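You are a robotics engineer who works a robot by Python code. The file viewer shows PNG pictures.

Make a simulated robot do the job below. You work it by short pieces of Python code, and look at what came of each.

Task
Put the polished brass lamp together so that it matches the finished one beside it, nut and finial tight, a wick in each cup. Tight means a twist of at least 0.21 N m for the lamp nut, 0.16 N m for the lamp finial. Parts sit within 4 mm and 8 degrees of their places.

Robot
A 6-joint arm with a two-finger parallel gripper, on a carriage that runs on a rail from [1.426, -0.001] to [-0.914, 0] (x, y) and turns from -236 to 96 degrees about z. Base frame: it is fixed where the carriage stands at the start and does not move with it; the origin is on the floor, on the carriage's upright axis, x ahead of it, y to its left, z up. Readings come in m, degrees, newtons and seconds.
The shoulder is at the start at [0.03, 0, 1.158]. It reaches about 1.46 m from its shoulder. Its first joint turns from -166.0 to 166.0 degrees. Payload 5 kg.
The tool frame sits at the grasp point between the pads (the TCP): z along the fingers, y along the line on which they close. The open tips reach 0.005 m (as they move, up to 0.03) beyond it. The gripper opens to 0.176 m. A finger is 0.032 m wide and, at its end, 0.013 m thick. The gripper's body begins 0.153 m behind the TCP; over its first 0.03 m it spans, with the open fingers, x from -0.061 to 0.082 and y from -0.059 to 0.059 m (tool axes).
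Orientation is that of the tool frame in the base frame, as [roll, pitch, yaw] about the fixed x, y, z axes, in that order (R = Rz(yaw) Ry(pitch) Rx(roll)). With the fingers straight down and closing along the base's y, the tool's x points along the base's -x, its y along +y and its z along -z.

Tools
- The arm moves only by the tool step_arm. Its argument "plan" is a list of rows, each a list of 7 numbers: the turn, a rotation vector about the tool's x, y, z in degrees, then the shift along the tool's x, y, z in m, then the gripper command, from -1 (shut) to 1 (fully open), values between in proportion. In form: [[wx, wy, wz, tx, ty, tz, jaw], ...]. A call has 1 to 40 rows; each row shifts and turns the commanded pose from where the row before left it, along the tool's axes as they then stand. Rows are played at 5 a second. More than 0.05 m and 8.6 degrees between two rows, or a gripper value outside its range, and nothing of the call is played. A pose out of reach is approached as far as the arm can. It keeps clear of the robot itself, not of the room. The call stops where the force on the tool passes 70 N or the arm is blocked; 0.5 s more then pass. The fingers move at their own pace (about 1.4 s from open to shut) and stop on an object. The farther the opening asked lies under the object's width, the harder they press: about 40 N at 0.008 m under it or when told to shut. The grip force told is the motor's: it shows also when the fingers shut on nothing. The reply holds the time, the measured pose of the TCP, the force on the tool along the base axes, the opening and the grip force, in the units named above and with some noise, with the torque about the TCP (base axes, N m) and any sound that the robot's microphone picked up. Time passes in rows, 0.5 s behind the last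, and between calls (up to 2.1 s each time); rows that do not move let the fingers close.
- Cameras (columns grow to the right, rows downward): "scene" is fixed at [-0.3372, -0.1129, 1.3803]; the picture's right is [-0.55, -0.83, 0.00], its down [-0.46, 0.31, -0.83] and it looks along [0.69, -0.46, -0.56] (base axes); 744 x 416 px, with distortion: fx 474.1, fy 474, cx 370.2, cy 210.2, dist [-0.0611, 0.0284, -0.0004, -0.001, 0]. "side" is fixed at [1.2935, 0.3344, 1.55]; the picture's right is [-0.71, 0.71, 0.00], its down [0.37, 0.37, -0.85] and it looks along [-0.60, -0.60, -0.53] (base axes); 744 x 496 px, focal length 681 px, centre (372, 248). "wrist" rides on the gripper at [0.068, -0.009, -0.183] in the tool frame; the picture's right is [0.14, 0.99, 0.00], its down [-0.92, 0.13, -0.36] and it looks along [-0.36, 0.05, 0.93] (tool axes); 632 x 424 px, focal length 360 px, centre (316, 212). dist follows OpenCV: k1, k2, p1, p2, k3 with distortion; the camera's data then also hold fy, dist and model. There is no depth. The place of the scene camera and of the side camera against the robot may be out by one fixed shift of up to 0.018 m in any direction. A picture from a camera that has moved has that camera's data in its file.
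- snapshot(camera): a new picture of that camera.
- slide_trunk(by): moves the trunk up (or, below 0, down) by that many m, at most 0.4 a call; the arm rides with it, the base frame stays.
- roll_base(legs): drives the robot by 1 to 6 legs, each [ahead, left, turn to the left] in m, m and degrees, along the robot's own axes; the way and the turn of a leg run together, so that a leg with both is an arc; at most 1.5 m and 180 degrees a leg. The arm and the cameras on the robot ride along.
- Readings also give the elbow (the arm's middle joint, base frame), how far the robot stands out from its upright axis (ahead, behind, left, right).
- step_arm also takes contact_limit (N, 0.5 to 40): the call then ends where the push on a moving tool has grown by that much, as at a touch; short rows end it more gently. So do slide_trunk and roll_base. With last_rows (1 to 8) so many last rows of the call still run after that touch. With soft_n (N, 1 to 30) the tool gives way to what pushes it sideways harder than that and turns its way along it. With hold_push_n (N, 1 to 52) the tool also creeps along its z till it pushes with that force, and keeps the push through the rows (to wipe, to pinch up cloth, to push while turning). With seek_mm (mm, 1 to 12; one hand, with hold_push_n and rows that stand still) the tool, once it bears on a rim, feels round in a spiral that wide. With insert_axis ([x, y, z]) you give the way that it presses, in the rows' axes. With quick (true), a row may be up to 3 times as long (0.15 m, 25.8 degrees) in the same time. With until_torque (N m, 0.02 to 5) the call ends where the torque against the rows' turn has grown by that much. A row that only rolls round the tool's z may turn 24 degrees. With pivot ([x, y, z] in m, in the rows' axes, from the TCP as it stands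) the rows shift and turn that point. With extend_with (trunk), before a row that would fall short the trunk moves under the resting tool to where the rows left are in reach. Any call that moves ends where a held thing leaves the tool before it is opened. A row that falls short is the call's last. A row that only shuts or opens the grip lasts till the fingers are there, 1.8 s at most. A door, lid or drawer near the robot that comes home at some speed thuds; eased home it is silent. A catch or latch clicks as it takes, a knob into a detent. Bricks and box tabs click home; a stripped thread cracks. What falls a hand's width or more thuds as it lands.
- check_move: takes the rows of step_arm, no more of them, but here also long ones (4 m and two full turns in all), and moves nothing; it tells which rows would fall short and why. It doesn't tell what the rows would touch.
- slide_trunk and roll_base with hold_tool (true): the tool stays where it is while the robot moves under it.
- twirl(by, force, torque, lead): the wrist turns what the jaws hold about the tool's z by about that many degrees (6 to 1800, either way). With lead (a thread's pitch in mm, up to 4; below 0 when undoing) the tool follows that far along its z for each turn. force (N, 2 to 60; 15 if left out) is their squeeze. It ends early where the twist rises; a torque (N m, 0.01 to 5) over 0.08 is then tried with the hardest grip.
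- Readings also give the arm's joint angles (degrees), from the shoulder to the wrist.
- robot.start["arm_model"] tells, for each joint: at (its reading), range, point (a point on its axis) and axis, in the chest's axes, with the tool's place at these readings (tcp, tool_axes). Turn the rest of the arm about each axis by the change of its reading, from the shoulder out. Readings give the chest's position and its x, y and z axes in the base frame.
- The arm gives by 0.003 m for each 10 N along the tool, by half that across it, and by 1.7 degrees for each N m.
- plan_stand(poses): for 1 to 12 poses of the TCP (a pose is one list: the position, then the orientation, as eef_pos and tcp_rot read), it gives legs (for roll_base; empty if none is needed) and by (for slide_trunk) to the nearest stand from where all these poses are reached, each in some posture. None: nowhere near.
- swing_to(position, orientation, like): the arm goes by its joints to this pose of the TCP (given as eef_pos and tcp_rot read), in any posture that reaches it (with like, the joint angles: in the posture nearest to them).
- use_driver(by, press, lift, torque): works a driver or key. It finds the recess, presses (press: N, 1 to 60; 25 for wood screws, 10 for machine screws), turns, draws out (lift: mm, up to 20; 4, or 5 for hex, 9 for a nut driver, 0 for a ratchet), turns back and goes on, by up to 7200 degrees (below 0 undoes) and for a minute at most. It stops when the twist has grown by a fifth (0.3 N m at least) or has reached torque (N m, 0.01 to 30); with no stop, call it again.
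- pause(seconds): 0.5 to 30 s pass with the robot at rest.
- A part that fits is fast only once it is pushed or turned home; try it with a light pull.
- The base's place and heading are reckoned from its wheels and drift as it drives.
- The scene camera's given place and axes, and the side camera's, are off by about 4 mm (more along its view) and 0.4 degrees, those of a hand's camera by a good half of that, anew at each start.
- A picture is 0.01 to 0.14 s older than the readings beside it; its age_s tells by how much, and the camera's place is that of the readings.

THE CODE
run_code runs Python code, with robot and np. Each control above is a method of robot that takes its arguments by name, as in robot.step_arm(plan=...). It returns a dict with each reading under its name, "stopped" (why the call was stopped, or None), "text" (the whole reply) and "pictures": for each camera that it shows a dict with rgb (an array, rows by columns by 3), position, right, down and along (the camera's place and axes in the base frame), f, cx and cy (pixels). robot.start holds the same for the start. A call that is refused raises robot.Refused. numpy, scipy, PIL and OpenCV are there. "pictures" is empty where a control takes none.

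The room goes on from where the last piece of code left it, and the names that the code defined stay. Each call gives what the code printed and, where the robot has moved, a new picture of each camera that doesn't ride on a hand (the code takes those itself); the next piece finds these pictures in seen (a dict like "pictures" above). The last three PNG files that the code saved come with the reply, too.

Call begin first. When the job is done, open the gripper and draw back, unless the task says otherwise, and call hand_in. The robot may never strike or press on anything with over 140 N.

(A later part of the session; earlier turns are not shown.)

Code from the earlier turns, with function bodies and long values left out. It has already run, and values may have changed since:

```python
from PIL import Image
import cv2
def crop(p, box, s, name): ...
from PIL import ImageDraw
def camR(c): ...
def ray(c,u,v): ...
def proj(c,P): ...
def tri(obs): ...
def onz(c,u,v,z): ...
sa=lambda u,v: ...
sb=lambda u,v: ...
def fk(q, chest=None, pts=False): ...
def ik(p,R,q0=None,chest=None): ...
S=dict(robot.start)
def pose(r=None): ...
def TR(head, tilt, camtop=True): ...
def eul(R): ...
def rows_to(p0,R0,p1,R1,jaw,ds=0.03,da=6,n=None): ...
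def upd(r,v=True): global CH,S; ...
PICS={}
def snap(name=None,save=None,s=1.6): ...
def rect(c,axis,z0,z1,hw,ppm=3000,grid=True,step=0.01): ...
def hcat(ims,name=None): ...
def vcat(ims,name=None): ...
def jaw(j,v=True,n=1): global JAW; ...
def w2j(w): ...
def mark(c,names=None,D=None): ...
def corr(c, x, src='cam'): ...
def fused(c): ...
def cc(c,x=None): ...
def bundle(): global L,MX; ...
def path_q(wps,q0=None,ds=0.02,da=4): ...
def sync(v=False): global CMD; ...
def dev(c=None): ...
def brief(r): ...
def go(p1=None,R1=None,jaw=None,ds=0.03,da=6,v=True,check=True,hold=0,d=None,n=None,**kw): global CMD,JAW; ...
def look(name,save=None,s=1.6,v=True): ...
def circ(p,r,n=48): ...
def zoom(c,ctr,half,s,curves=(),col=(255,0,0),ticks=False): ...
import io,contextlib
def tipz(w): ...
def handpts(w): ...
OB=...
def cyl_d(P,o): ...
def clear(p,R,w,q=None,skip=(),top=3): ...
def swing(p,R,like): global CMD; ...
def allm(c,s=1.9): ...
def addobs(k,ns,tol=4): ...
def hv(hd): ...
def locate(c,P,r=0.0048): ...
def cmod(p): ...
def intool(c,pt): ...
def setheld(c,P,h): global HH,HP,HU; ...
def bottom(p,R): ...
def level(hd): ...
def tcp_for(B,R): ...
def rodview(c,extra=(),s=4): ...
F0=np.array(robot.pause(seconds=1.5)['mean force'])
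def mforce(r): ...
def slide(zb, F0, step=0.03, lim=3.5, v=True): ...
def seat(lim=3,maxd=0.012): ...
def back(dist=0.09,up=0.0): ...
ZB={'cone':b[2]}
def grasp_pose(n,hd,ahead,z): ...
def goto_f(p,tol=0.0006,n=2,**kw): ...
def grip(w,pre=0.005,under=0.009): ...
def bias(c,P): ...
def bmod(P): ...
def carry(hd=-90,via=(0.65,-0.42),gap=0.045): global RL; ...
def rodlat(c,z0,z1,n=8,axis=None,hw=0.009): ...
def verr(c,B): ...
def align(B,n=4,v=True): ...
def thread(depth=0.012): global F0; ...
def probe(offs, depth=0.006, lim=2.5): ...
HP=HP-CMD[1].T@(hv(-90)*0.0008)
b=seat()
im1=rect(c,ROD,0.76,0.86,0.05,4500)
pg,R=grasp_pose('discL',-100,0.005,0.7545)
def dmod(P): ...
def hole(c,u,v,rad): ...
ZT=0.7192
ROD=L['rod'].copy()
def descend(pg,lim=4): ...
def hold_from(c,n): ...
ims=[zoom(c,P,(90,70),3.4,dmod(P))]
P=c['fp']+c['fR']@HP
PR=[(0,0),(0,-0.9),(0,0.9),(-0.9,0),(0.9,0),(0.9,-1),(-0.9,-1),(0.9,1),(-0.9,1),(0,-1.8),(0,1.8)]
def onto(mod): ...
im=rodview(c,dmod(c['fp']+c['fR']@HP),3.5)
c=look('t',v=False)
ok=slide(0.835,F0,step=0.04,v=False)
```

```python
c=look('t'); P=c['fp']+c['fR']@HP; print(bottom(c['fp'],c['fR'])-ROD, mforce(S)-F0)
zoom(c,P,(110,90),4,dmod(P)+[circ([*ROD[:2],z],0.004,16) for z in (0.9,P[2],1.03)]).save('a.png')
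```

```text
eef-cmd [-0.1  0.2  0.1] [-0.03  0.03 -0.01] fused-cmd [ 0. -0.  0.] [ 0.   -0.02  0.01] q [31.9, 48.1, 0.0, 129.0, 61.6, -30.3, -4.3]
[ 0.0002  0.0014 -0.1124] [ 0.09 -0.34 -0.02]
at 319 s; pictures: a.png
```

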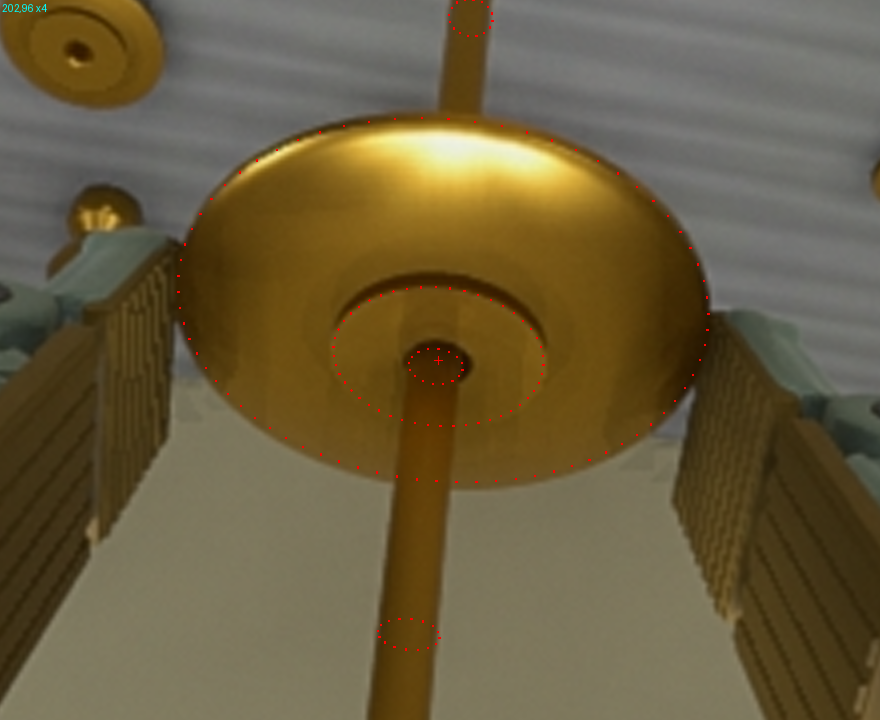

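```python
def slide(zb,F0,step=0.03,lim=4.5,v=True):
    fails=0; last=None
    for i in range(40):
        c=look('t',v=False); b=bottom(c['fp'],c['fR']); left=b[2]-(zb+0.004)
        if left<0.0012: return True
        if last is not None and last-b[2]<0.003: fails+=1
        if fails>=3: return False
        last=b[2]
        F=mforce(S)-F0; e=ROD[:2]-b[:2]
        dxy=0.35*e*(np.linalg.norm(F[:2])<0.8)+np.clip(F[:2]*0.00025,-0.001,0.001)*(np.linalg.norm(F[:2])>=0.8)
        with contextlib.redirect_stdout(io.StringIO()):
            r=go(d=[*dxy,-min(step,left)],ds=0.003,contact_limit=lim,hold=3,v=False,check=False)
        if r['stopped']: upd(robot.pause(seconds=1),False)
        if v: print('  z %.4f e %s F %s %s'%(b[2],(e*1000).round(1),(mforce(S)-F0).round(1),'rub' if r['stopped'] else ''))
ok=slide(0.835,F0,step=0.03); assert ok
b=seat(); ZB['discL']=b[2]
jaw(w2j(0.10),n=3); back(0.10)
c=look('after_discL'); im1=rect(c,ROD,0.78,0.88,0.05,4500)
del OB['discL']; OB['st']=(*ROD[:2],0.04,ZT,0.85)
R=TR(-90,32,False); pg=L['spoolL']-[0,0,0.003]-R[:,2]*0.014; print(pg,ik(pg,R),clear(pg,R,0.05,skip=('spoolL',)))
go([0.62,-0.40,0.94],v=False); go([*pg[:2],0.88],R,jaw=w2j(0.05),v=False,ds=0.02); go([*pg[:2],0.845],ds=0.012,hold=3,v=False)
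c=look('sl0'); print(locate(c,L['spoolL'])-L['spoolL'])
def smod(P,h=0.070): return [P[None],circ(P,0.0155),circ(P-[0,0,h-0.003],0.016)]
hcat([im1,zoom(c,L['spoolL']-[0,0,0.03],(100,90),3,smod(L['spoolL']))],'a.png')
```

```text
z 0.9705 e [-0.2 -1.4] F [-0.9 -0.3 -0.1] rub
  z 0.9548 e [-1.7 -0.6] F [-1.3 -0.4  0.2] 
  z 0.9268 e [-1.4  0.2] F [ 0.4 -0.2 -0.2] 
  z 0.8963 e [-0.3  0.5] F [-2.3 -1.7  0.4] rub
  z 0.8884 e [-1.7 -0. ] F [ 0.4  0.3 -0.3] 
  z 0.8589 e [-0.5 -0.1] F [ 0.1 -0.2 -0.1] 
t 337.9 p [0.5263, -0.4837, 0.8702] rot [179.8, 31.8, 90.0] F [0.1, -0.5, -3.3] T [0.02, 0.01, 0.01] open 0.0795 grip 35.2 stop stopped in row 10: the force on the tool changed by as much as was asked; the commanded pose now lies on the row's line, as far along as the tool got
   > stops so far: 1, the hardest at 94 N
   > stopped in row 10: the force on the tool changed by as much as was asked; the commanded pose now lies on the row's line, as far along as the tool got
t 338.9 p [0.5263, -0.4837, 0.8702] rot [179.8, 31.8, 90.0] F [-0.7, 0.0, -3.0] T [0.01, 0.02, 0.04] open 0.0795 grip 35.5 stop None
   > mean force: [-0.03, 0.2, -2.61]
   > stops so far: 1, the hardest at 94 N
seat [ 0.5268 -0.4905  0.8357] stopped
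t 340.1 p [0.5273, -0.4817, 0.8698] rot [179.8, 31.8, 90.0] F [0.1, 1.1, 0.0] T [-0.01, -0.03, 0.03] open 0.1 grip 0.0 stop None
   > mean force: [0.09, 0.08, -0.55]
   > stops so far: 1, the hardest at 94 N
   eef-cmd [-1.7  1.7  0.2] [ 0.09 -0.09  0.01] fused-cmd [-0.8  0.5  0.3] [ 0.02 -0.1   0.06] q [27.3, 52.9, 0.0, 131.4, 56.3, -34.0, 7.4]
[ 0.6577 -0.481   0.798 ] (array([ 25.8,  68.8,   0. , 107.4,  69.9, -30.5,  -6.6]), np.True_) [('base2', 31), ('base', 36), ('st', 41)]
   eef-cmd [-0.5  0.5 -0.6] [ 0.   -0.17  0.11] fused-cmd [-0.3  0.8 -1.1] [-0.03 -0.28  0.14] q [25.9, 64.8, 0.0, 109.9, 71.7, -30.0, -9.0]
[0.0001 0.001  0.    ]
at 349 s; pictures: scene, side, a.png
```

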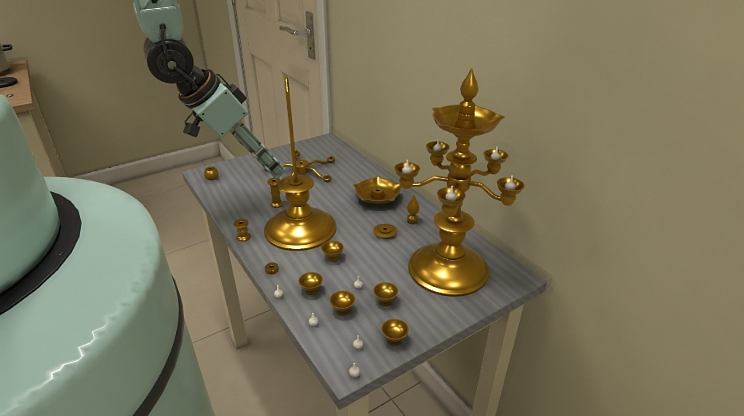

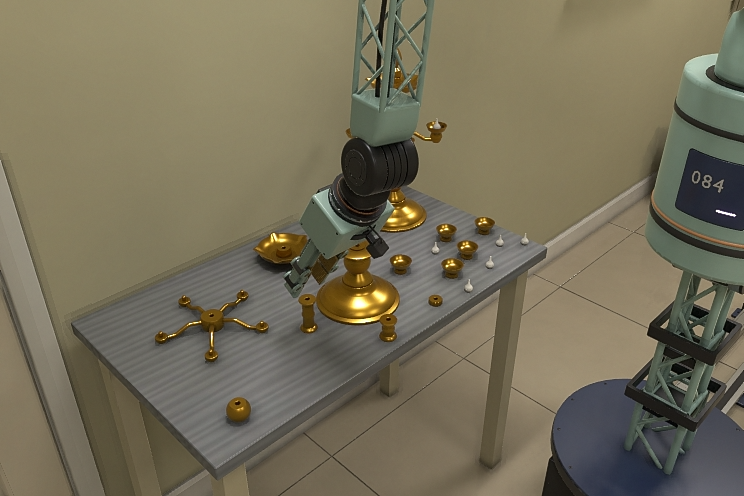

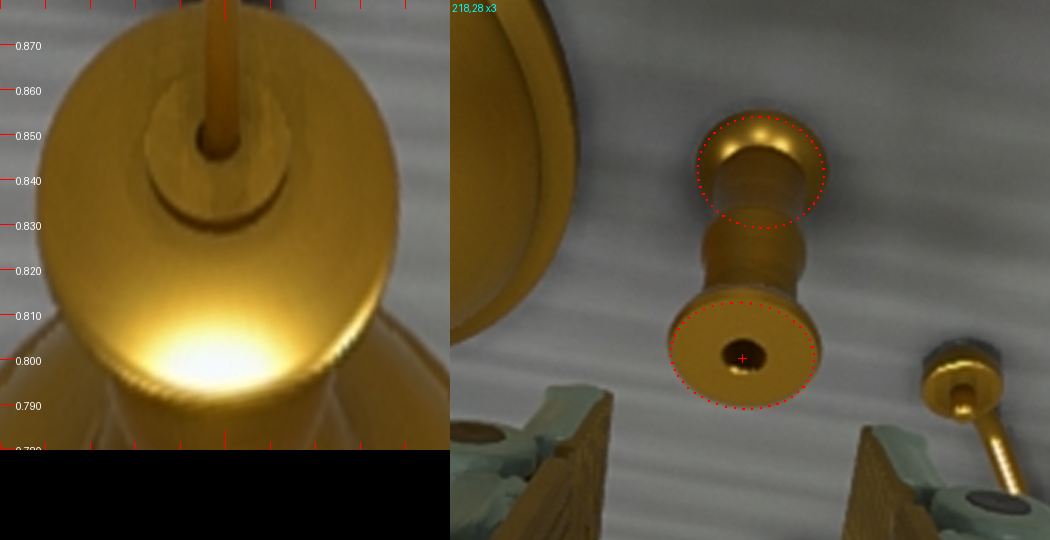

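```python
c=descend(pg); grip(0.033,pre=0.005); c=look('sl1'); P=hold_from(c,'spoolL')
ims=[zoom(c,P-[0,0,0.03],(60,90),3.2,smod(P))]
go(d=[0,0,0.008],ds=0.003,hold=3); c=look('t',v=False); print(intool(c,HP)); P=c['fp']+c['fR']@HP
ims.append(zoom(c,P-[0,0,0.03],(60,90),3.2,smod(P)))
assert np.linalg.norm(intool(c,HP))<1.0
c=carry(via=(0.65,-0.44),gap=0.04); P=c['fp']+c['fR']@HP; print(rodlat(c,0.95,1.05,6)[0])
ims.append(zoom(c,P-[0,0,0.06],(60,90),3.2,smod(P)+[ROD[None],circ(ROD,0.0032,16)])); hcat(ims,'a.png')
```

```text
at [-0.4451  0.8363  1.2021] 
t 355.9 p [0.657, -0.4801, 0.7991] rot [179.8, 32.0, 90.0] F [0.3, -0.2, 0.3] T [0.03, 0.04, 0.02] open 0.0319 grip 39.3 stop None
   > mean force: [0.17, -0.18, -0.01]
   > stops so far: 1, the hardest at 94 N
   eef-cmd [-1.3  1.2  1.6] [ 0.   -0.17  0.11] fused-cmd [-1.   1.1  1.8] [ 0.03 -0.19  0.12] q [25.9, 68.8, 0.0, 107.7, 68.8, -30.6, -5.7]
seen - known [-0.3581 -0.2906  0.    ]
HP [-0.0018  0.      0.0131] h 0.06996253426075072
t 357.2 p [0.6575, -0.4805, 0.8052] rot [179.8, 32.0, 90.0] F [-0.2, -0.9, -2.3] T [0.07, 0.04, 0.0] open 0.0319 grip 39.6 stop None
   > mean force: [0.09, 0.08, -1.9]
   > stops so far: 1, the hardest at 94 N
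[-0.0331 -0.0873  0.    ]
t 364.2 p [0.5237, -0.4835, 1.2014] rot [179.8, 31.7, 89.8] F [0.3, -1.1, -1.9] T [0.03, 0.04, -0.05] open 0.0319 grip 38.7 stop None
   > mean force: [-0.36, -0.24, -2.18]
   > stops so far: 1, the hardest at 94 N
   eef-cmd [-2.1 -1.8 -1.5] [ 0.27  0.02 -0.09] fused-cmd [-2.2 -1.  -0.5] [ 0.28  0.07 -0.16] q [31.9, 29.2, 0.0, 127.8, 99.9, -27.0, -47.1]
off [-2.343  -0.6599 39.4371] in tool [-0.0197 -0.3364  0.    ]
[(np.float64(0.95), np.float64(-0.3), np.float64(7.0)), (np.float64(0.97), np.float64(-0.3), np.float64(7.0)), (np.float64(0.99), np.float64(-0.2), np.float64(7.2)), (np.float64(1.01), np.float64(-0.1), np.float64(7.0)), (np.float64(1.03), np.float64(-0.3), np.float64(6.2))]
at 364 s; pictures: scene, side, a.png
```

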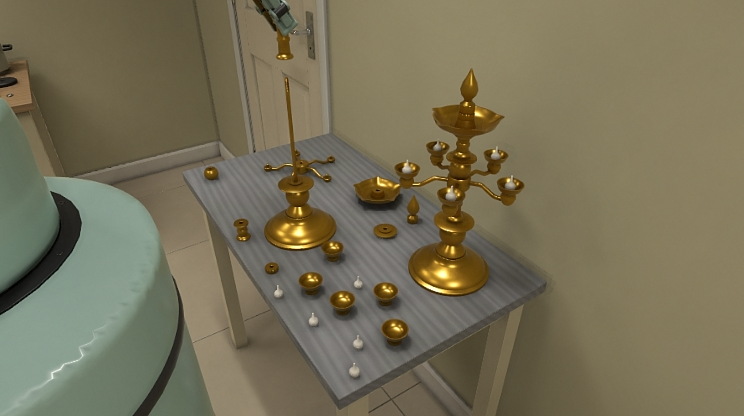

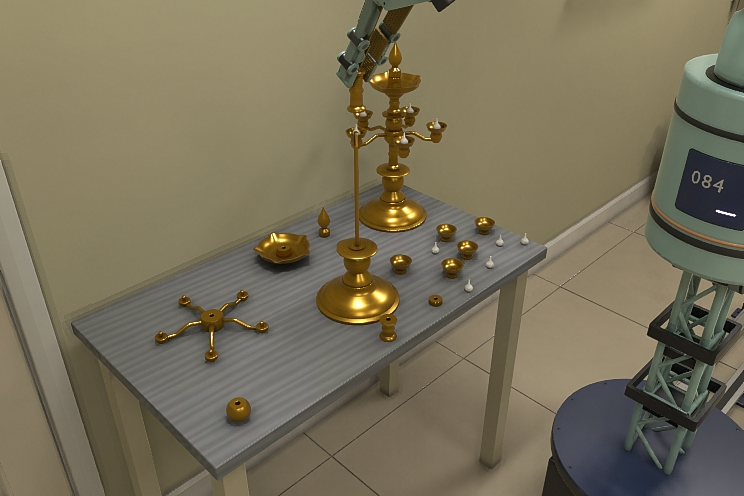

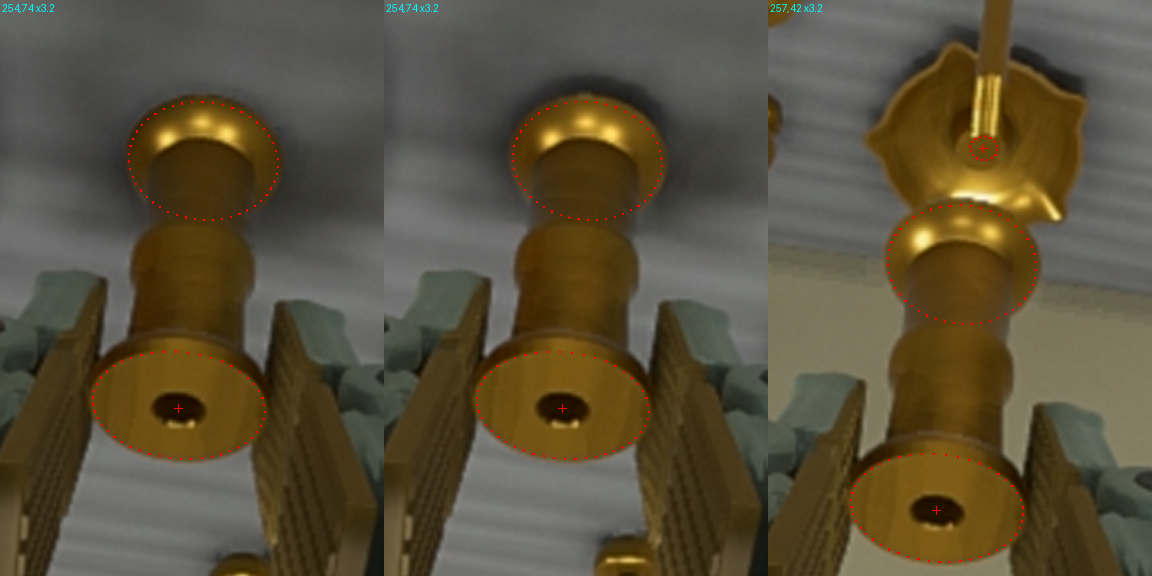

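```python
ok=onto(smod); print(ok)
if ok: ok=slide(0.849,F0,step=0.03)
print(ok); c=look('t',v=False); P=c['fp']+c['fR']@HP
zoom(c,P-[0,0,0.03],(110,100),3.2,smod(P)).save('a.png')
```

```text
align err [ 0.12 -1.33 -0.22]
  align err [-0.75 -0.09 -1.27]
  align err [-1.01  0.31 -0.92]
thread [  0.9227  -0.6496 -11.2988] F [-0.14  0.41 -0.16] in tool [-0.003  -0.2854  0.    ]
True
  z 1.0715 e [-0.9  0.6] F [-0.2 -0.5  0.1] 
  z 1.0408 e [-1.1 -0.9] F [ 0.2  0.2 -0.2] 
  z 1.0117 e [-1.9  1. ] F [-0.1  0.  -0.1] 
  z 0.9818 e [-0.3 -0.3] F [-0.1  0.2  0.2] 
  z 0.9517 e [ 0.2 -0.2] F [ 0.   0.1 -0.3] 
  z 0.9227 e [0.3 0.2] F [0.1 0.  0.2] 
  z 0.8913 e [-1.1 -1. ] F [ 0.2  0.3 -0.4] 
  z 0.8618 e [-1.1 -0.7] F [0.2 0.4 0. ] 
True
at 397 s; pictures: scene, side, a.png
```

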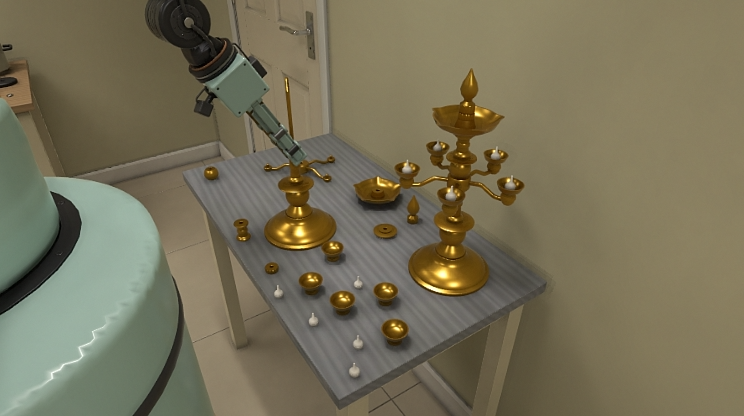

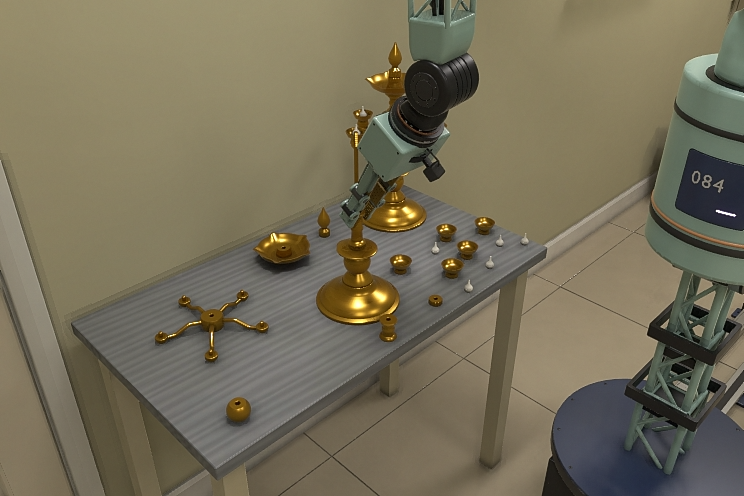

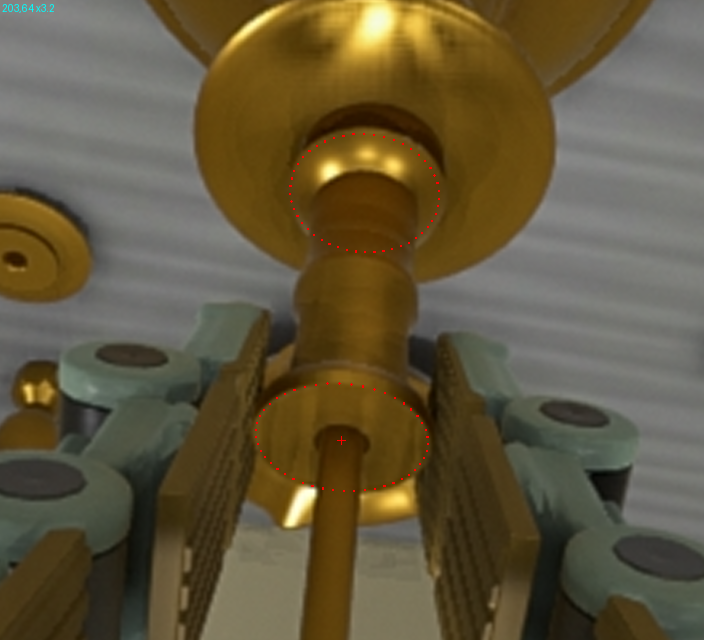

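```python
b=seat(); ZB['spoolL']=b[2]
jaw(w2j(0.065),n=3); back(0.10)
c=look('after_spoolL'); im1=rect(c,ROD,0.80,0.95,0.05,4000)
del OB['spoolL']; OB['st2']=(*ROD[:2],0.017,ZT,0.92)
go([0.53,-0.40,1.24],jaw=1,v=False)
R=TR(-130,25,False); p=np.array([0.30,-0.58,1.22]); _=path_q([CMD,(p,R)]); print(clear(p,R,0.176))
go(p,R,hold=4,v=False); c=look('reftop1','b.png',1.9); im1.save('a.png')
```

```text
t 399.4 p [0.5267, -0.4807, 0.9293] rot [179.4, 31.9, 90.1] F [0.5, -0.3, -1.1] T [-0.01, 0.0, 0.03] open 0.0319 grip 38.9 stop stopped in row 9: the force on the tool changed by as much as was asked; the commanded pose now lies on the row's line, as far along as the tool got
   > stops so far: 1, the hardest at 94 N
   > stopped in row 9: the force on the tool changed by as much as was asked; the commanded pose now lies on the row's line, as far along as the tool got
t 400.4 p [0.5267, -0.4807, 0.9293] rot [179.4, 31.9, 90.1] F [0.2, -0.7, -0.7] T [0.0, 0.01, -0.01] open 0.0319 grip 39.0 stop None
   > mean force: [0.15, -0.4, -0.62]
   > stops so far: 1, the hardest at 94 N
seat [ 0.5281 -0.4893  0.8493] stopped
t 401.6 p [0.5267, -0.4806, 0.9293] rot [179.4, 31.9, 90.1] F [1.0, 0.6, 0.0] T [0.02, -0.02, 0.02] open 0.0652 grip 0.1 stop None
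   > mean force: [-0.01, -0.06, -0.06]
   > stops so far: 1, the hardest at 94 N
   eef-cmd [-1.6 -1.3 -0.2] [0.06 0.01 0.  ] fused-cmd [-1.7 -1.4 -0.3] [ 0.03 -0.   -0.05] q [27.2, 46.9, 0.0, 132.8, 62.0, -31.9, 0.5]
  wp [ 0.3  -0.58  1.22] [ 52.5  26.6   0.  125.2 130.1 -32.6 -58.8] True min|q6| 30.2
[('reff', 123), ('refd', 169), ('wall', 181)]
   eef-cmd [-1.7  1.  -0.7] [ 0.1   0.27 -0.43] fused-cmd [-1.5  1.3 -0.3] [ 0.03  0.25 -0.44] q [52.6, 26.7, 0.0, 125.1, 130.0, -33.0, -58.4]
at 411 s; pictures: scene, side, b.png, a.png
```

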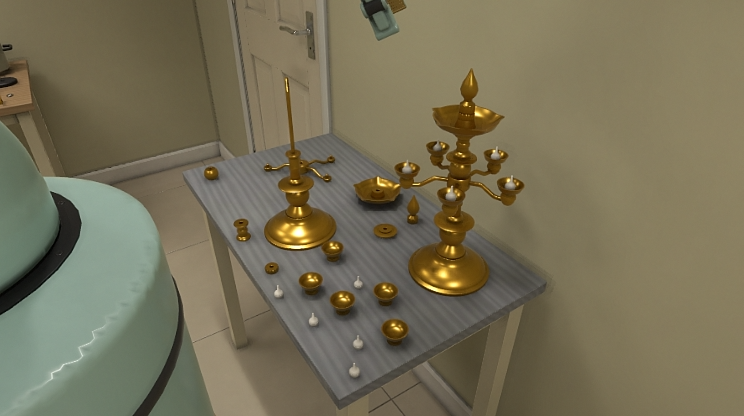

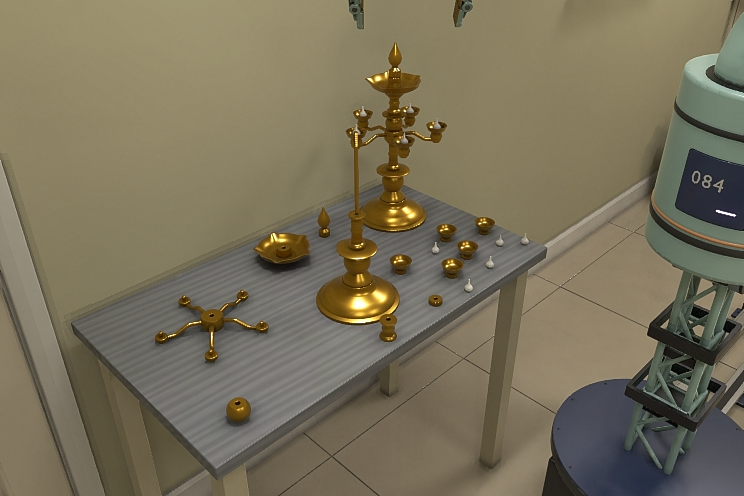

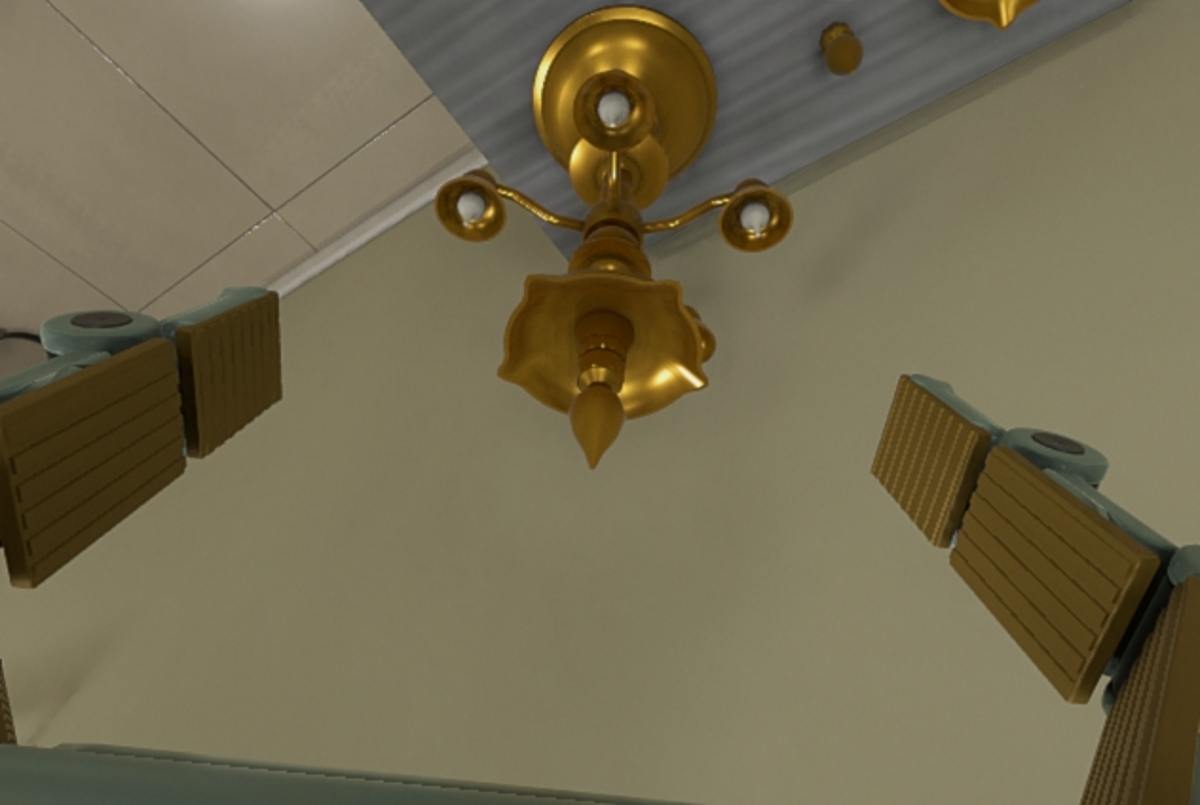

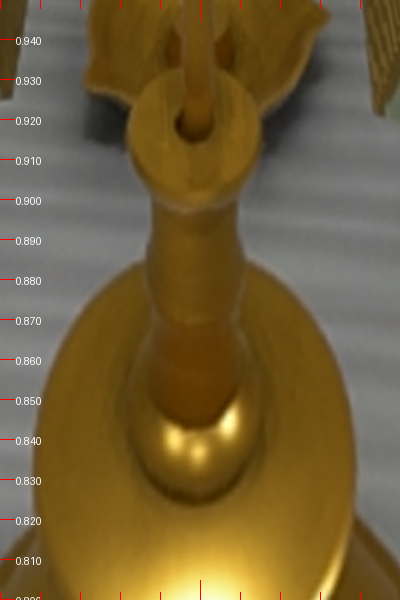

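```python
def topv(c,ctr,z,hw,ppm=2000,curves=()):
    xs=np.arange(-hw,hw,1/ppm); X,Y=np.meshgrid(ctr[0]+xs,ctr[1]-xs); Pw=np.stack([X,Y,0*X+z],-1)
    uv=proj(c,Pw.reshape(-1,3)).reshape(*X.shape,2).astype(np.float32)
    im=Image.fromarray(cv2.remap(c['rgb'],uv[...,0],uv[...,1],cv2.INTER_CUBIC)); dr=ImageDraw.Draw(im)
    for cv in curves:
        for p in cv:
            x,y=(p[0]-ctr[0]+hw)*ppm,(ctr[1]-p[1]+hw)*ppm
            if len(cv)<=5: dr.line([(x-4,y),(x+4,y)],fill=(255,0,0)); dr.line([(x,y-4),(x,y+4)],fill=(255,0,0))
            else: dr.ellipse([x-.6,y-.6,x+.6,y+.6],fill=(255,0,0))
    return im
def star(p,r,a0,z=None): 
    a=np.radians(a0+72*np.arange(5)); return np.stack([p[0]+r*np.cos(a),p[1]+r*np.sin(a),0*a+(p[2] if z is None else z)],1)
c=cc(PICS['reftop1'])
tip,e=tri([(c,592/1.9,469/1.9),(cc(PICS['ref2']),*proj(PICS['ref2'],np.array([0.2104,-0.6774,1.1415])+0.0057*np.array([-0.4,-0.92,0]))[0])]); print(tip,e)
for nm,z,uvs in [('cups',0.961,[(614,111),(471,208),(756,220)]),('spouts',1.061,[(527,276),(680,283),(498,374),(708,385)])]:
    for u,v in uvs:
        p=onz(c,u/1.9,v/1.9,z); d=p[:2]-tip[:2]; print(nm,p,np.linalg.norm(d).round(4),(np.degrees(np.arctan2(d[1],d[0]))%72).round(1))
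for k,uvs in [('c0',[(151,101),(247,111),(272,197),(204,238)]),('c3',[(252,208),(362,221),(377,309),(292,347),(217,293)])]:
    for u,v in uvs:
        p=onz(cc(PICS[k]),u,v,0.733); d=p[:2]-L['spider'][:2]; print(k,np.linalg.norm(d).round(4),(np.degrees(np.arctan2(d[1],d[0]))%72).round(1))
for k,uvs in [('s2',[(245/1.6,211/1.6),(283/1.6,153/1.6),(352/1.6,180/1.6),(355/1.6,252/1.6),(290/1.6,270/1.6)])]:
    for u,v in uvs:
        p=onz(cc(PICS[k]),u,v,0.751); d=p[:2]-L['dish'][:2]; print(k,np.linalg.norm(d).round(4),(np.degrees(np.arctan2(d[1],d[0]))%72).round(1))
hcat([topv(c,tip,1.061,0.08,2500),topv(cc(PICS['c3']),L['spider'],0.73,0.13,2500)],'a.png')
```

```text
[ 0.2212 -0.686   1.1445] [0.3, 0.3]
cups [ 0.2772 -0.6024  0.961 ] 0.1006 56.1
cups [ 0.1636 -0.6065  0.961 ] 0.0981 53.9
cups [ 0.3171 -0.71    0.961 ] 0.0989 57.9
spouts [ 0.2185 -0.6178  1.061 ] 0.0682 20.2
spouts [ 0.2853 -0.6629  1.061 ] 0.0682 19.8
spouts [ 0.1586 -0.6661  1.061 ] 0.0656 18.4
spouts [ 0.2638 -0.7374  1.061 ] 0.0668 21.6
c0 0.0978 53.7
c0 0.0983 54.4
c0 0.0976 56.0
c0 0.0971 56.3
c3 0.0998 55.0
c3 0.0978 55.4
c3 0.0966 55.8
c3 0.0962 54.4
c3 0.0976 53.9
s2 0.0631 38.6
s2 0.0645 35.6
s2 0.0664 38.2
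s2 0.0664 38.7
s2 0.0664 39.1
at 411 s; pictures: a.png
```

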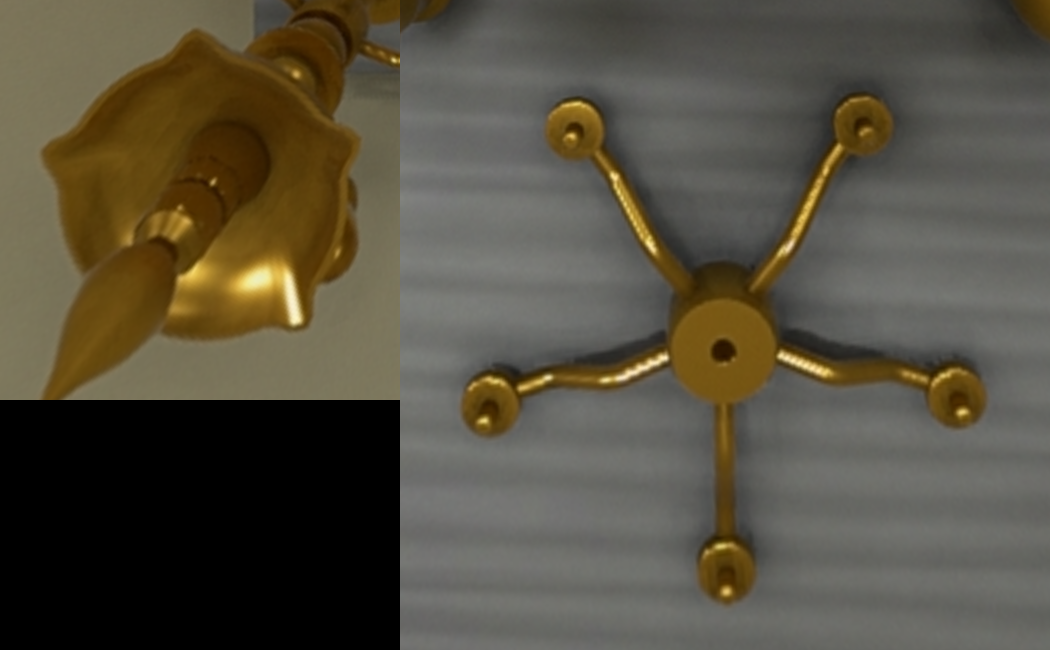

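```python
REF=tip[:2].copy()
def spider_pts(top,a0):
    prof=np.array([(0.021,0.017),(0.039,0.021),(0.07,0.006),(0.098,0.006)]); r=np.arange(0.021,0.098,0.001); z=np.interp(r,*prof.T)
    return np.concatenate([np.stack([top[0]+r*np.cos(a),top[1]+r*np.sin(a),top[2]-0.026+z],1) for a in np.radians(a0+72*np.arange(5))])
def finger_d(P,p,R,w):
    Q=(P-p)@R; Q=np.abs(Q)*[1,1,0]+Q*[0,0,1]; ds=[]
    for lo,hi in [((-0.016,w/2,-0.06),(0.016,w/2+0.013,0.0305)),((-0.02,w/2+0.003,-0.06),(0.02,w/2+0.028,0.003))]:
        ds.append(np.linalg.norm(np.maximum(np.maximum(np.array(lo)-Q,Q-np.array(hi)),0),axis=1).min())
    return min(ds)
SP=spider_pts(L['spider'],55)
for hd in (-125,-53):
    R=TR(hd,32,False); print(hd,ik(np.array([*L['spider'][:2],0.77]),R), ik(np.array([*ROD[:2],1.15]),R), ik(np.array([*ROD[:2],0.96]),R))
R=TR(-125,32,False)
for tilt in (32,20,10):
  R=TR(-125,tilt,False); cn=R@np.array([0.016,0,0.0305])
  for a in (0,0.001,0.002,0.003,0.004):
    row=[]
    for hz in (0.003,0.006,0.009,0.012,0.015):
        p=np.array([*L['spider'][:2],L['spider'][2]-0.026+hz])+a*hv(-125)-cn
        row.append((round((min(finger_d(SP,p+[0,0,dz],R,w) for w in (0.042,0.05) for dz in (0,0.005,0.01,0.02))-0.0035)*1000,1),round((0.026-hz-a/np.tan(np.radians(tilt)))*1000)))
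    print(tilt,a,row)
```

```text
-125 (array([ 29.2,  82.9,   0. ,  58.1, 137.5, -51.3, -53.3]), np.True_) (array([ 30. ,  38.6,   0. , 115. , 128.4, -42.3, -41. ]), np.True_) (array([ 30. ,  54.5,   0. , 114.4, 111.6, -34.6, -19.8]), np.True_)
-53 (array([ 36.6,  73.8,   0. ,  90.3,  30.2, -17.3, -15.1]), np.True_) (array([  41.7,   31.8,    0. ,  136.1,  197.4,   20.3, -186.7]), False) (array([ 41.7,  52.5,   0. , 135.4,   9.3, -39.7,   2.4]), np.True_)
32 0 [(np.float64(-3.5), 23), (np.float64(-3.5), 20), (np.float64(-2.1), 17), (np.float64(-0.5), 14), (np.float64(1.1), 11)]
32 0.001 [(np.float64(-3.5), 21), (np.float64(-2.8), 18), (np.float64(-1.2), 15), (np.float64(0.3), 12), (np.float64(1.9), 9)]
32 0.002 [(np.float64(-3.4), 20), (np.float64(-2.0), 17), (np.float64(-0.4), 14), (np.float64(1.2), 11), (np.float64(2.7), 8)]
32 0.003 [(np.float64(-3.5), 18), (np.float64(-2.0), 15), (np.float64(0.4), 12), (np.float64(2.0), 9), (np.float64(3.6), 6)]
32 0.004 [(np.float64(-3.5), 17), (np.float64(-2.5), 14), (np.float64(-0.1), 11), (np.float64(2.2), 8), (np.float64(4.4), 5)]
20 0 [(np.float64(-3.5), 23), (np.float64(-3.2), 20), (np.float64(-3.5), 17), (np.float64(-1.4), 14), (np.float64(1.4), 11)]
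20 0.001 [(np.float64(-3.5), 20), (np.float64(-3.5), 17), (np.float64(-3.5), 14), (np.float64(-1.7), 11), (np.float64(1.1), 8)]
20 0.002 [(np.float64(-3.5), 18), (np.float64(-3.5), 15), (np.float64(-3.5), 12), (np.float64(-2.1), 9), (np.float64(0.7), 6)]
20 0.003 [(np.float64(-3.5), 15), (np.float64(-3.5), 12), (np.float64(-3.5), 9), (np.float64(-2.4), 6), (np.float64(0.4), 3)]
20 0.004 [(np.float64(-3.5), 12), (np.float64(-3.5), 9), (np.float64(-3.5), 6), (np.float64(-2.7), 3), (np.float64(0.0), 0)]
10 0 [(np.float64(-3.5), 23), (np.float64(-3.5), 20), (np.float64(-3.5), 17), (np.float64(-3.5), 14), (np.float64(-3.5), 11)]
10 0.001 [(np.float64(-3.5), 17), (np.float64(-3.5), 14), (np.float64(-3.5), 11), (np.float64(-3.5), 8), (np.float64(-3.5), 5)]
10 0.002 [(np.float64(-3.5), 12), (np.float64(-3.5), 9), (np.float64(-3.5), 6), (np.float64(-3.5), 3), (np.float64(-3.5), 0)]
10 0.003 [(np.float64(-3.5), 6), (np.float64(-3.5), 3), (np.float64(-3.5), 0), (np.float64(-3.5), -3), (np.float64(-3.5), -6)]
10 0.004 [(np.float64(-3.5), 0), (np.float64(-3.5), -3), (np.float64(-3.5), -6), (np.float64(-3.5), -9), (np.float64(-3.5), -12)]
at 411 s; pictures: none, as the robot has not moved
```

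```python
R=TR(-125,32,False); cn=R@np.array([0.016,0,0.0305])
pg=np.array([*L['spider'][:2],L['spider'][2]-0.013])+0.0025*hv(-125)-cn; print(pg,clear(pg,R,0.052,skip=('spider',)))
_=path_q([CMD,([0.72,-0.55,1.20],R),([*pg[:2],0.90],R),(pg,R)])
go([0.72,-0.55,1.20],R,jaw=w2j(0.054),v=False); go([*pg[:2],0.90],hold=2,v=False); ca=look('sp00'); go([*pg[:2],0.81],ds=0.012,hold=3,v=False); c=look('sp0')
print(locate(ca,L['spider'])-L['spider'],locate(c,L['spider'])-L['spider'])
def spmod(P,a0=55): return [P[None],circ(P,0.0212),spider_pts(P,a0)[::4],*[q[None] for q in star(P-[0,0,0.013],0.098,a0)]]
zoom(c,L['spider'],(200,130),3,spmod(L['spider'])).save('a.png')
```

```text
[ 0.7848 -0.624   0.7666] [('table', 13), ('ballS', 124), ('dish', 154)]
  wp [ 0.72 -0.55  1.2 ] [ 27.   47.3   0.   84.4 142.4 -59.3 -59.2] True min|q6| 33.6
  wp [ 0.7848 -0.624   0.9   ] [ 29.2  72.8   0.   65.4 138.9 -53.4 -55.7] True min|q6| 53.3
  wp [ 0.7848 -0.624   0.7666] [ 29.2  83.2   0.   57.9 137.5 -51.3 -53.3] True min|q6| 51.3
   eef-cmd [-1.  -1.6 -1.5] [-0.24  0.17 -0.5 ] fused-cmd [-1.  -1.9 -1. ] [-0.09  0.22 -0.5 ] q [29.3, 73.1, 0.0, 64.9, 139.0, -53.8, -55.6]
   eef-cmd [-1.7 -3.1 -1.1] [-0.08  0.06 -0.4 ] fused-cmd [-2.1 -3.6 -0.3] [-0.02  0.09 -0.43] q [29.5, 79.9, 0.0, 60.6, 137.8, -51.8, -53.7]
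[ 0.0006 -0.0002  0.    ] [ 0.0006 -0.0008  0.    ]
at 420 s; pictures: scene, side, a.png
```

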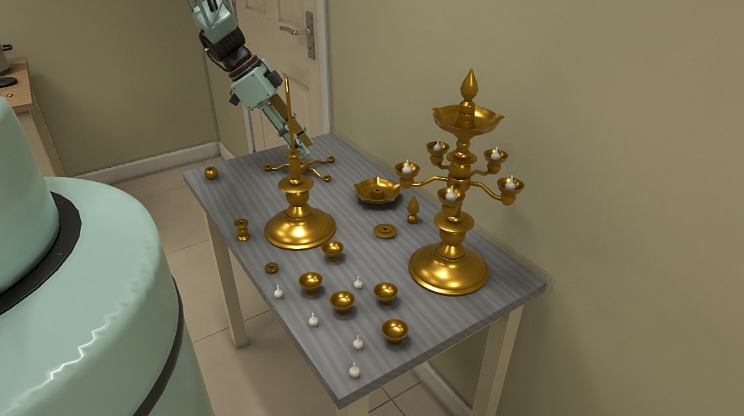

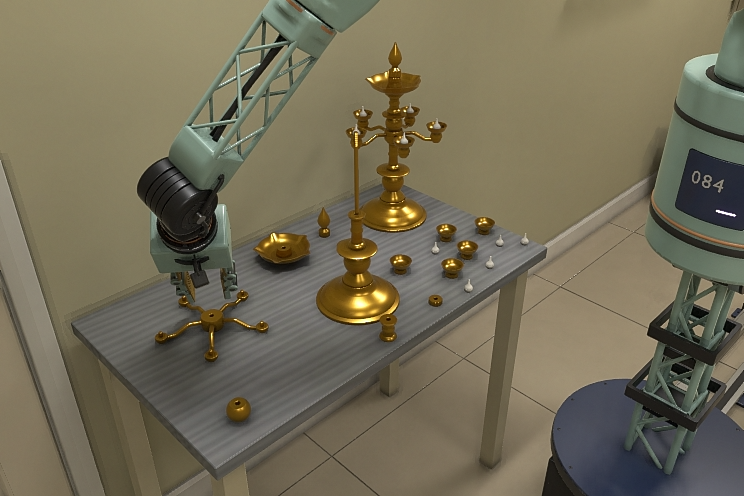

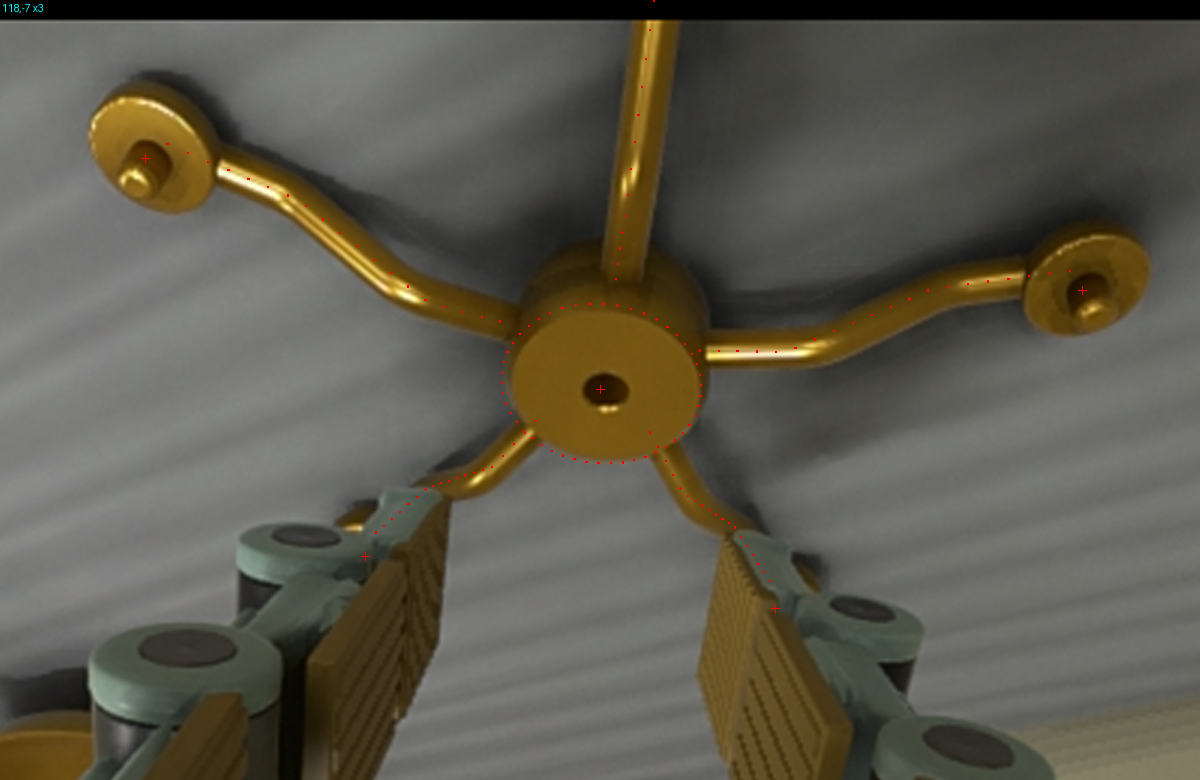

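```python
def vdescend(pg,n,hts=(0.018,0.005),lim=4,loc=None):
    loc=loc or (lambda c: locate(c,L[n]))
    for h in (*hts,0):
        c=look('t',v=False); off=loc(c)-L[n]; assert np.linalg.norm(off)<0.004,off
        e=pg+off+[0,0,h]-c['fp']
        go(d=[e[0],e[1],0],v=False,check=False) if np.linalg.norm(e[:2])>0.002 else None
        dd=[0,0,e[2]] if np.linalg.norm(e[:2])>0.002 else e*[0.7,0.7,1]
        r=go(d=dd,ds=0.004 if h else 0.001,contact_limit=lim,hold=2,v=False)
        if r['stopped']: break
    c=look('t',v=False); print('at',(c['fp']-pg-(loc(c)-L[n]))*1000,'touched' if r['stopped'] else ''); return c
c=vdescend(pg,'spider'); ims=[zoom(c,L['spider'],(90,70),3.4,spmod(L['spider']))]
print(c['fR'].T@(locate(c,L['spider'])-c['fp']), R.T@(L['spider']-pg))
ims[0].save('a.png')
```

```text
at [ 0.7516 -0.2828  0.3041] 
[ 0.0112 -0.0008  0.0185] [ 0.0112 -0.      0.0182]
at 425 s; pictures: scene, side, a.png
```

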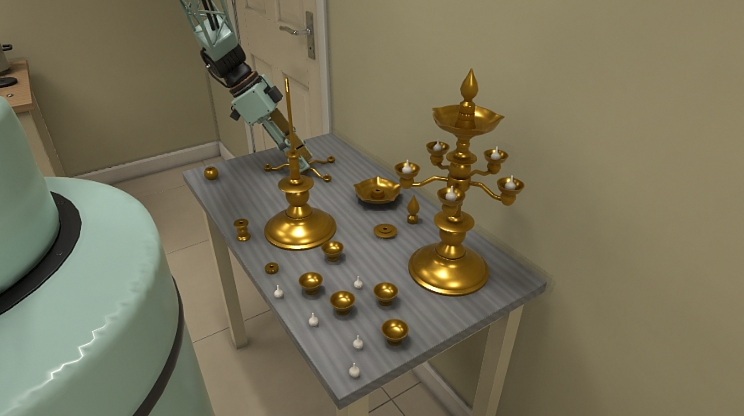

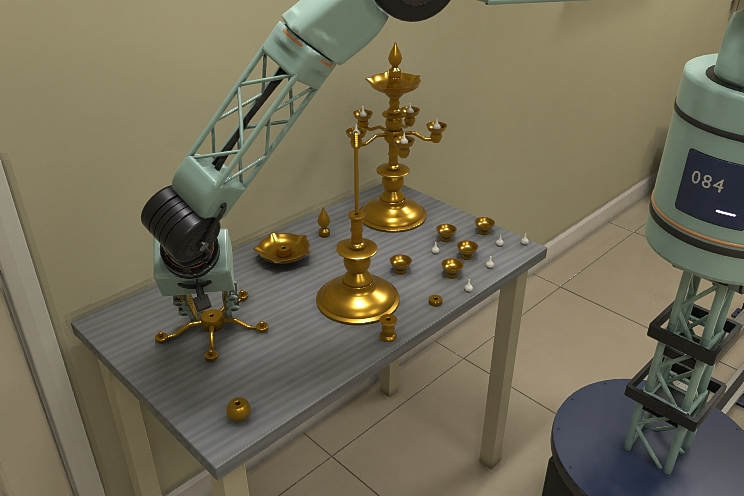

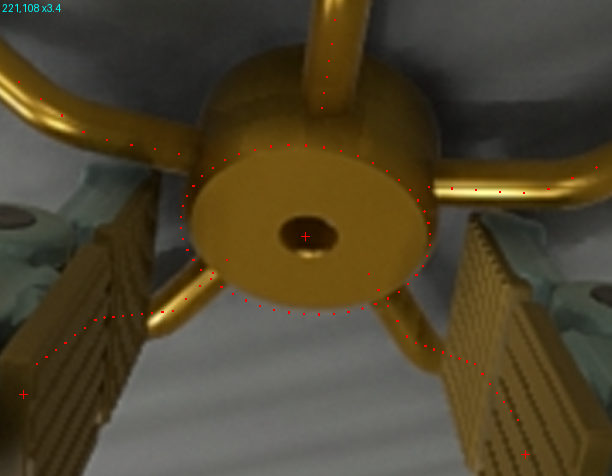

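```python
grip(0.0425,pre=0.005); c=look('sp1'); P=hold_from(c,'spider')
ims=[zoom(c,P,(250,100),2.4,spmod(P))]
go(d=[0,0,0.008],ds=0.002,hold=4); c=look('sp2',v=False); print(intool(c,HP)); P=c['fp']+c['fR']@HP
ims.append(zoom(c,P,(250,100),2.4,spmod(P))); vcat(ims,'a.png')
```

```text
t 427.9 p [0.7857, -0.6242, 0.766] rot [-179.9, 32.1, 54.6] F [0.5, 0.9, -0.4] T [-0.07, 0.05, 0.01] open 0.0433 grip 39.5 stop None
   > mean force: [-0.46, 0.35, 0.08]
   > stops so far: 1, the hardest at 94 N
   eef-cmd [-2.2 -3.3 -1.7] [-0.03  0.13 -0.45] fused-cmd [-1.9 -3.2 -0.7] [-0.08  0.05 -0.47] q [29.2, 83.5, 0.0, 57.2, 137.7, -51.8, -53.3]
seen - known [ 0.9705 -0.2069  0.    ]
HP [ 0.0111 -0.0002  0.0187] h 0.026026744537892554
t 429.8 p [0.7856, -0.6222, 0.7754] rot [-179.9, 32.1, 54.6] F [-0.1, -0.1, -6.9] T [0.04, 0.02, -0.01] open 0.0433 grip 39.5 stop None
   > mean force: [0.12, -0.07, -7.1]
   > stops so far: 1, the hardest at 94 N
[0.0879 0.1448 0.    ]
at 430 s; pictures: scene, side, a.png
```

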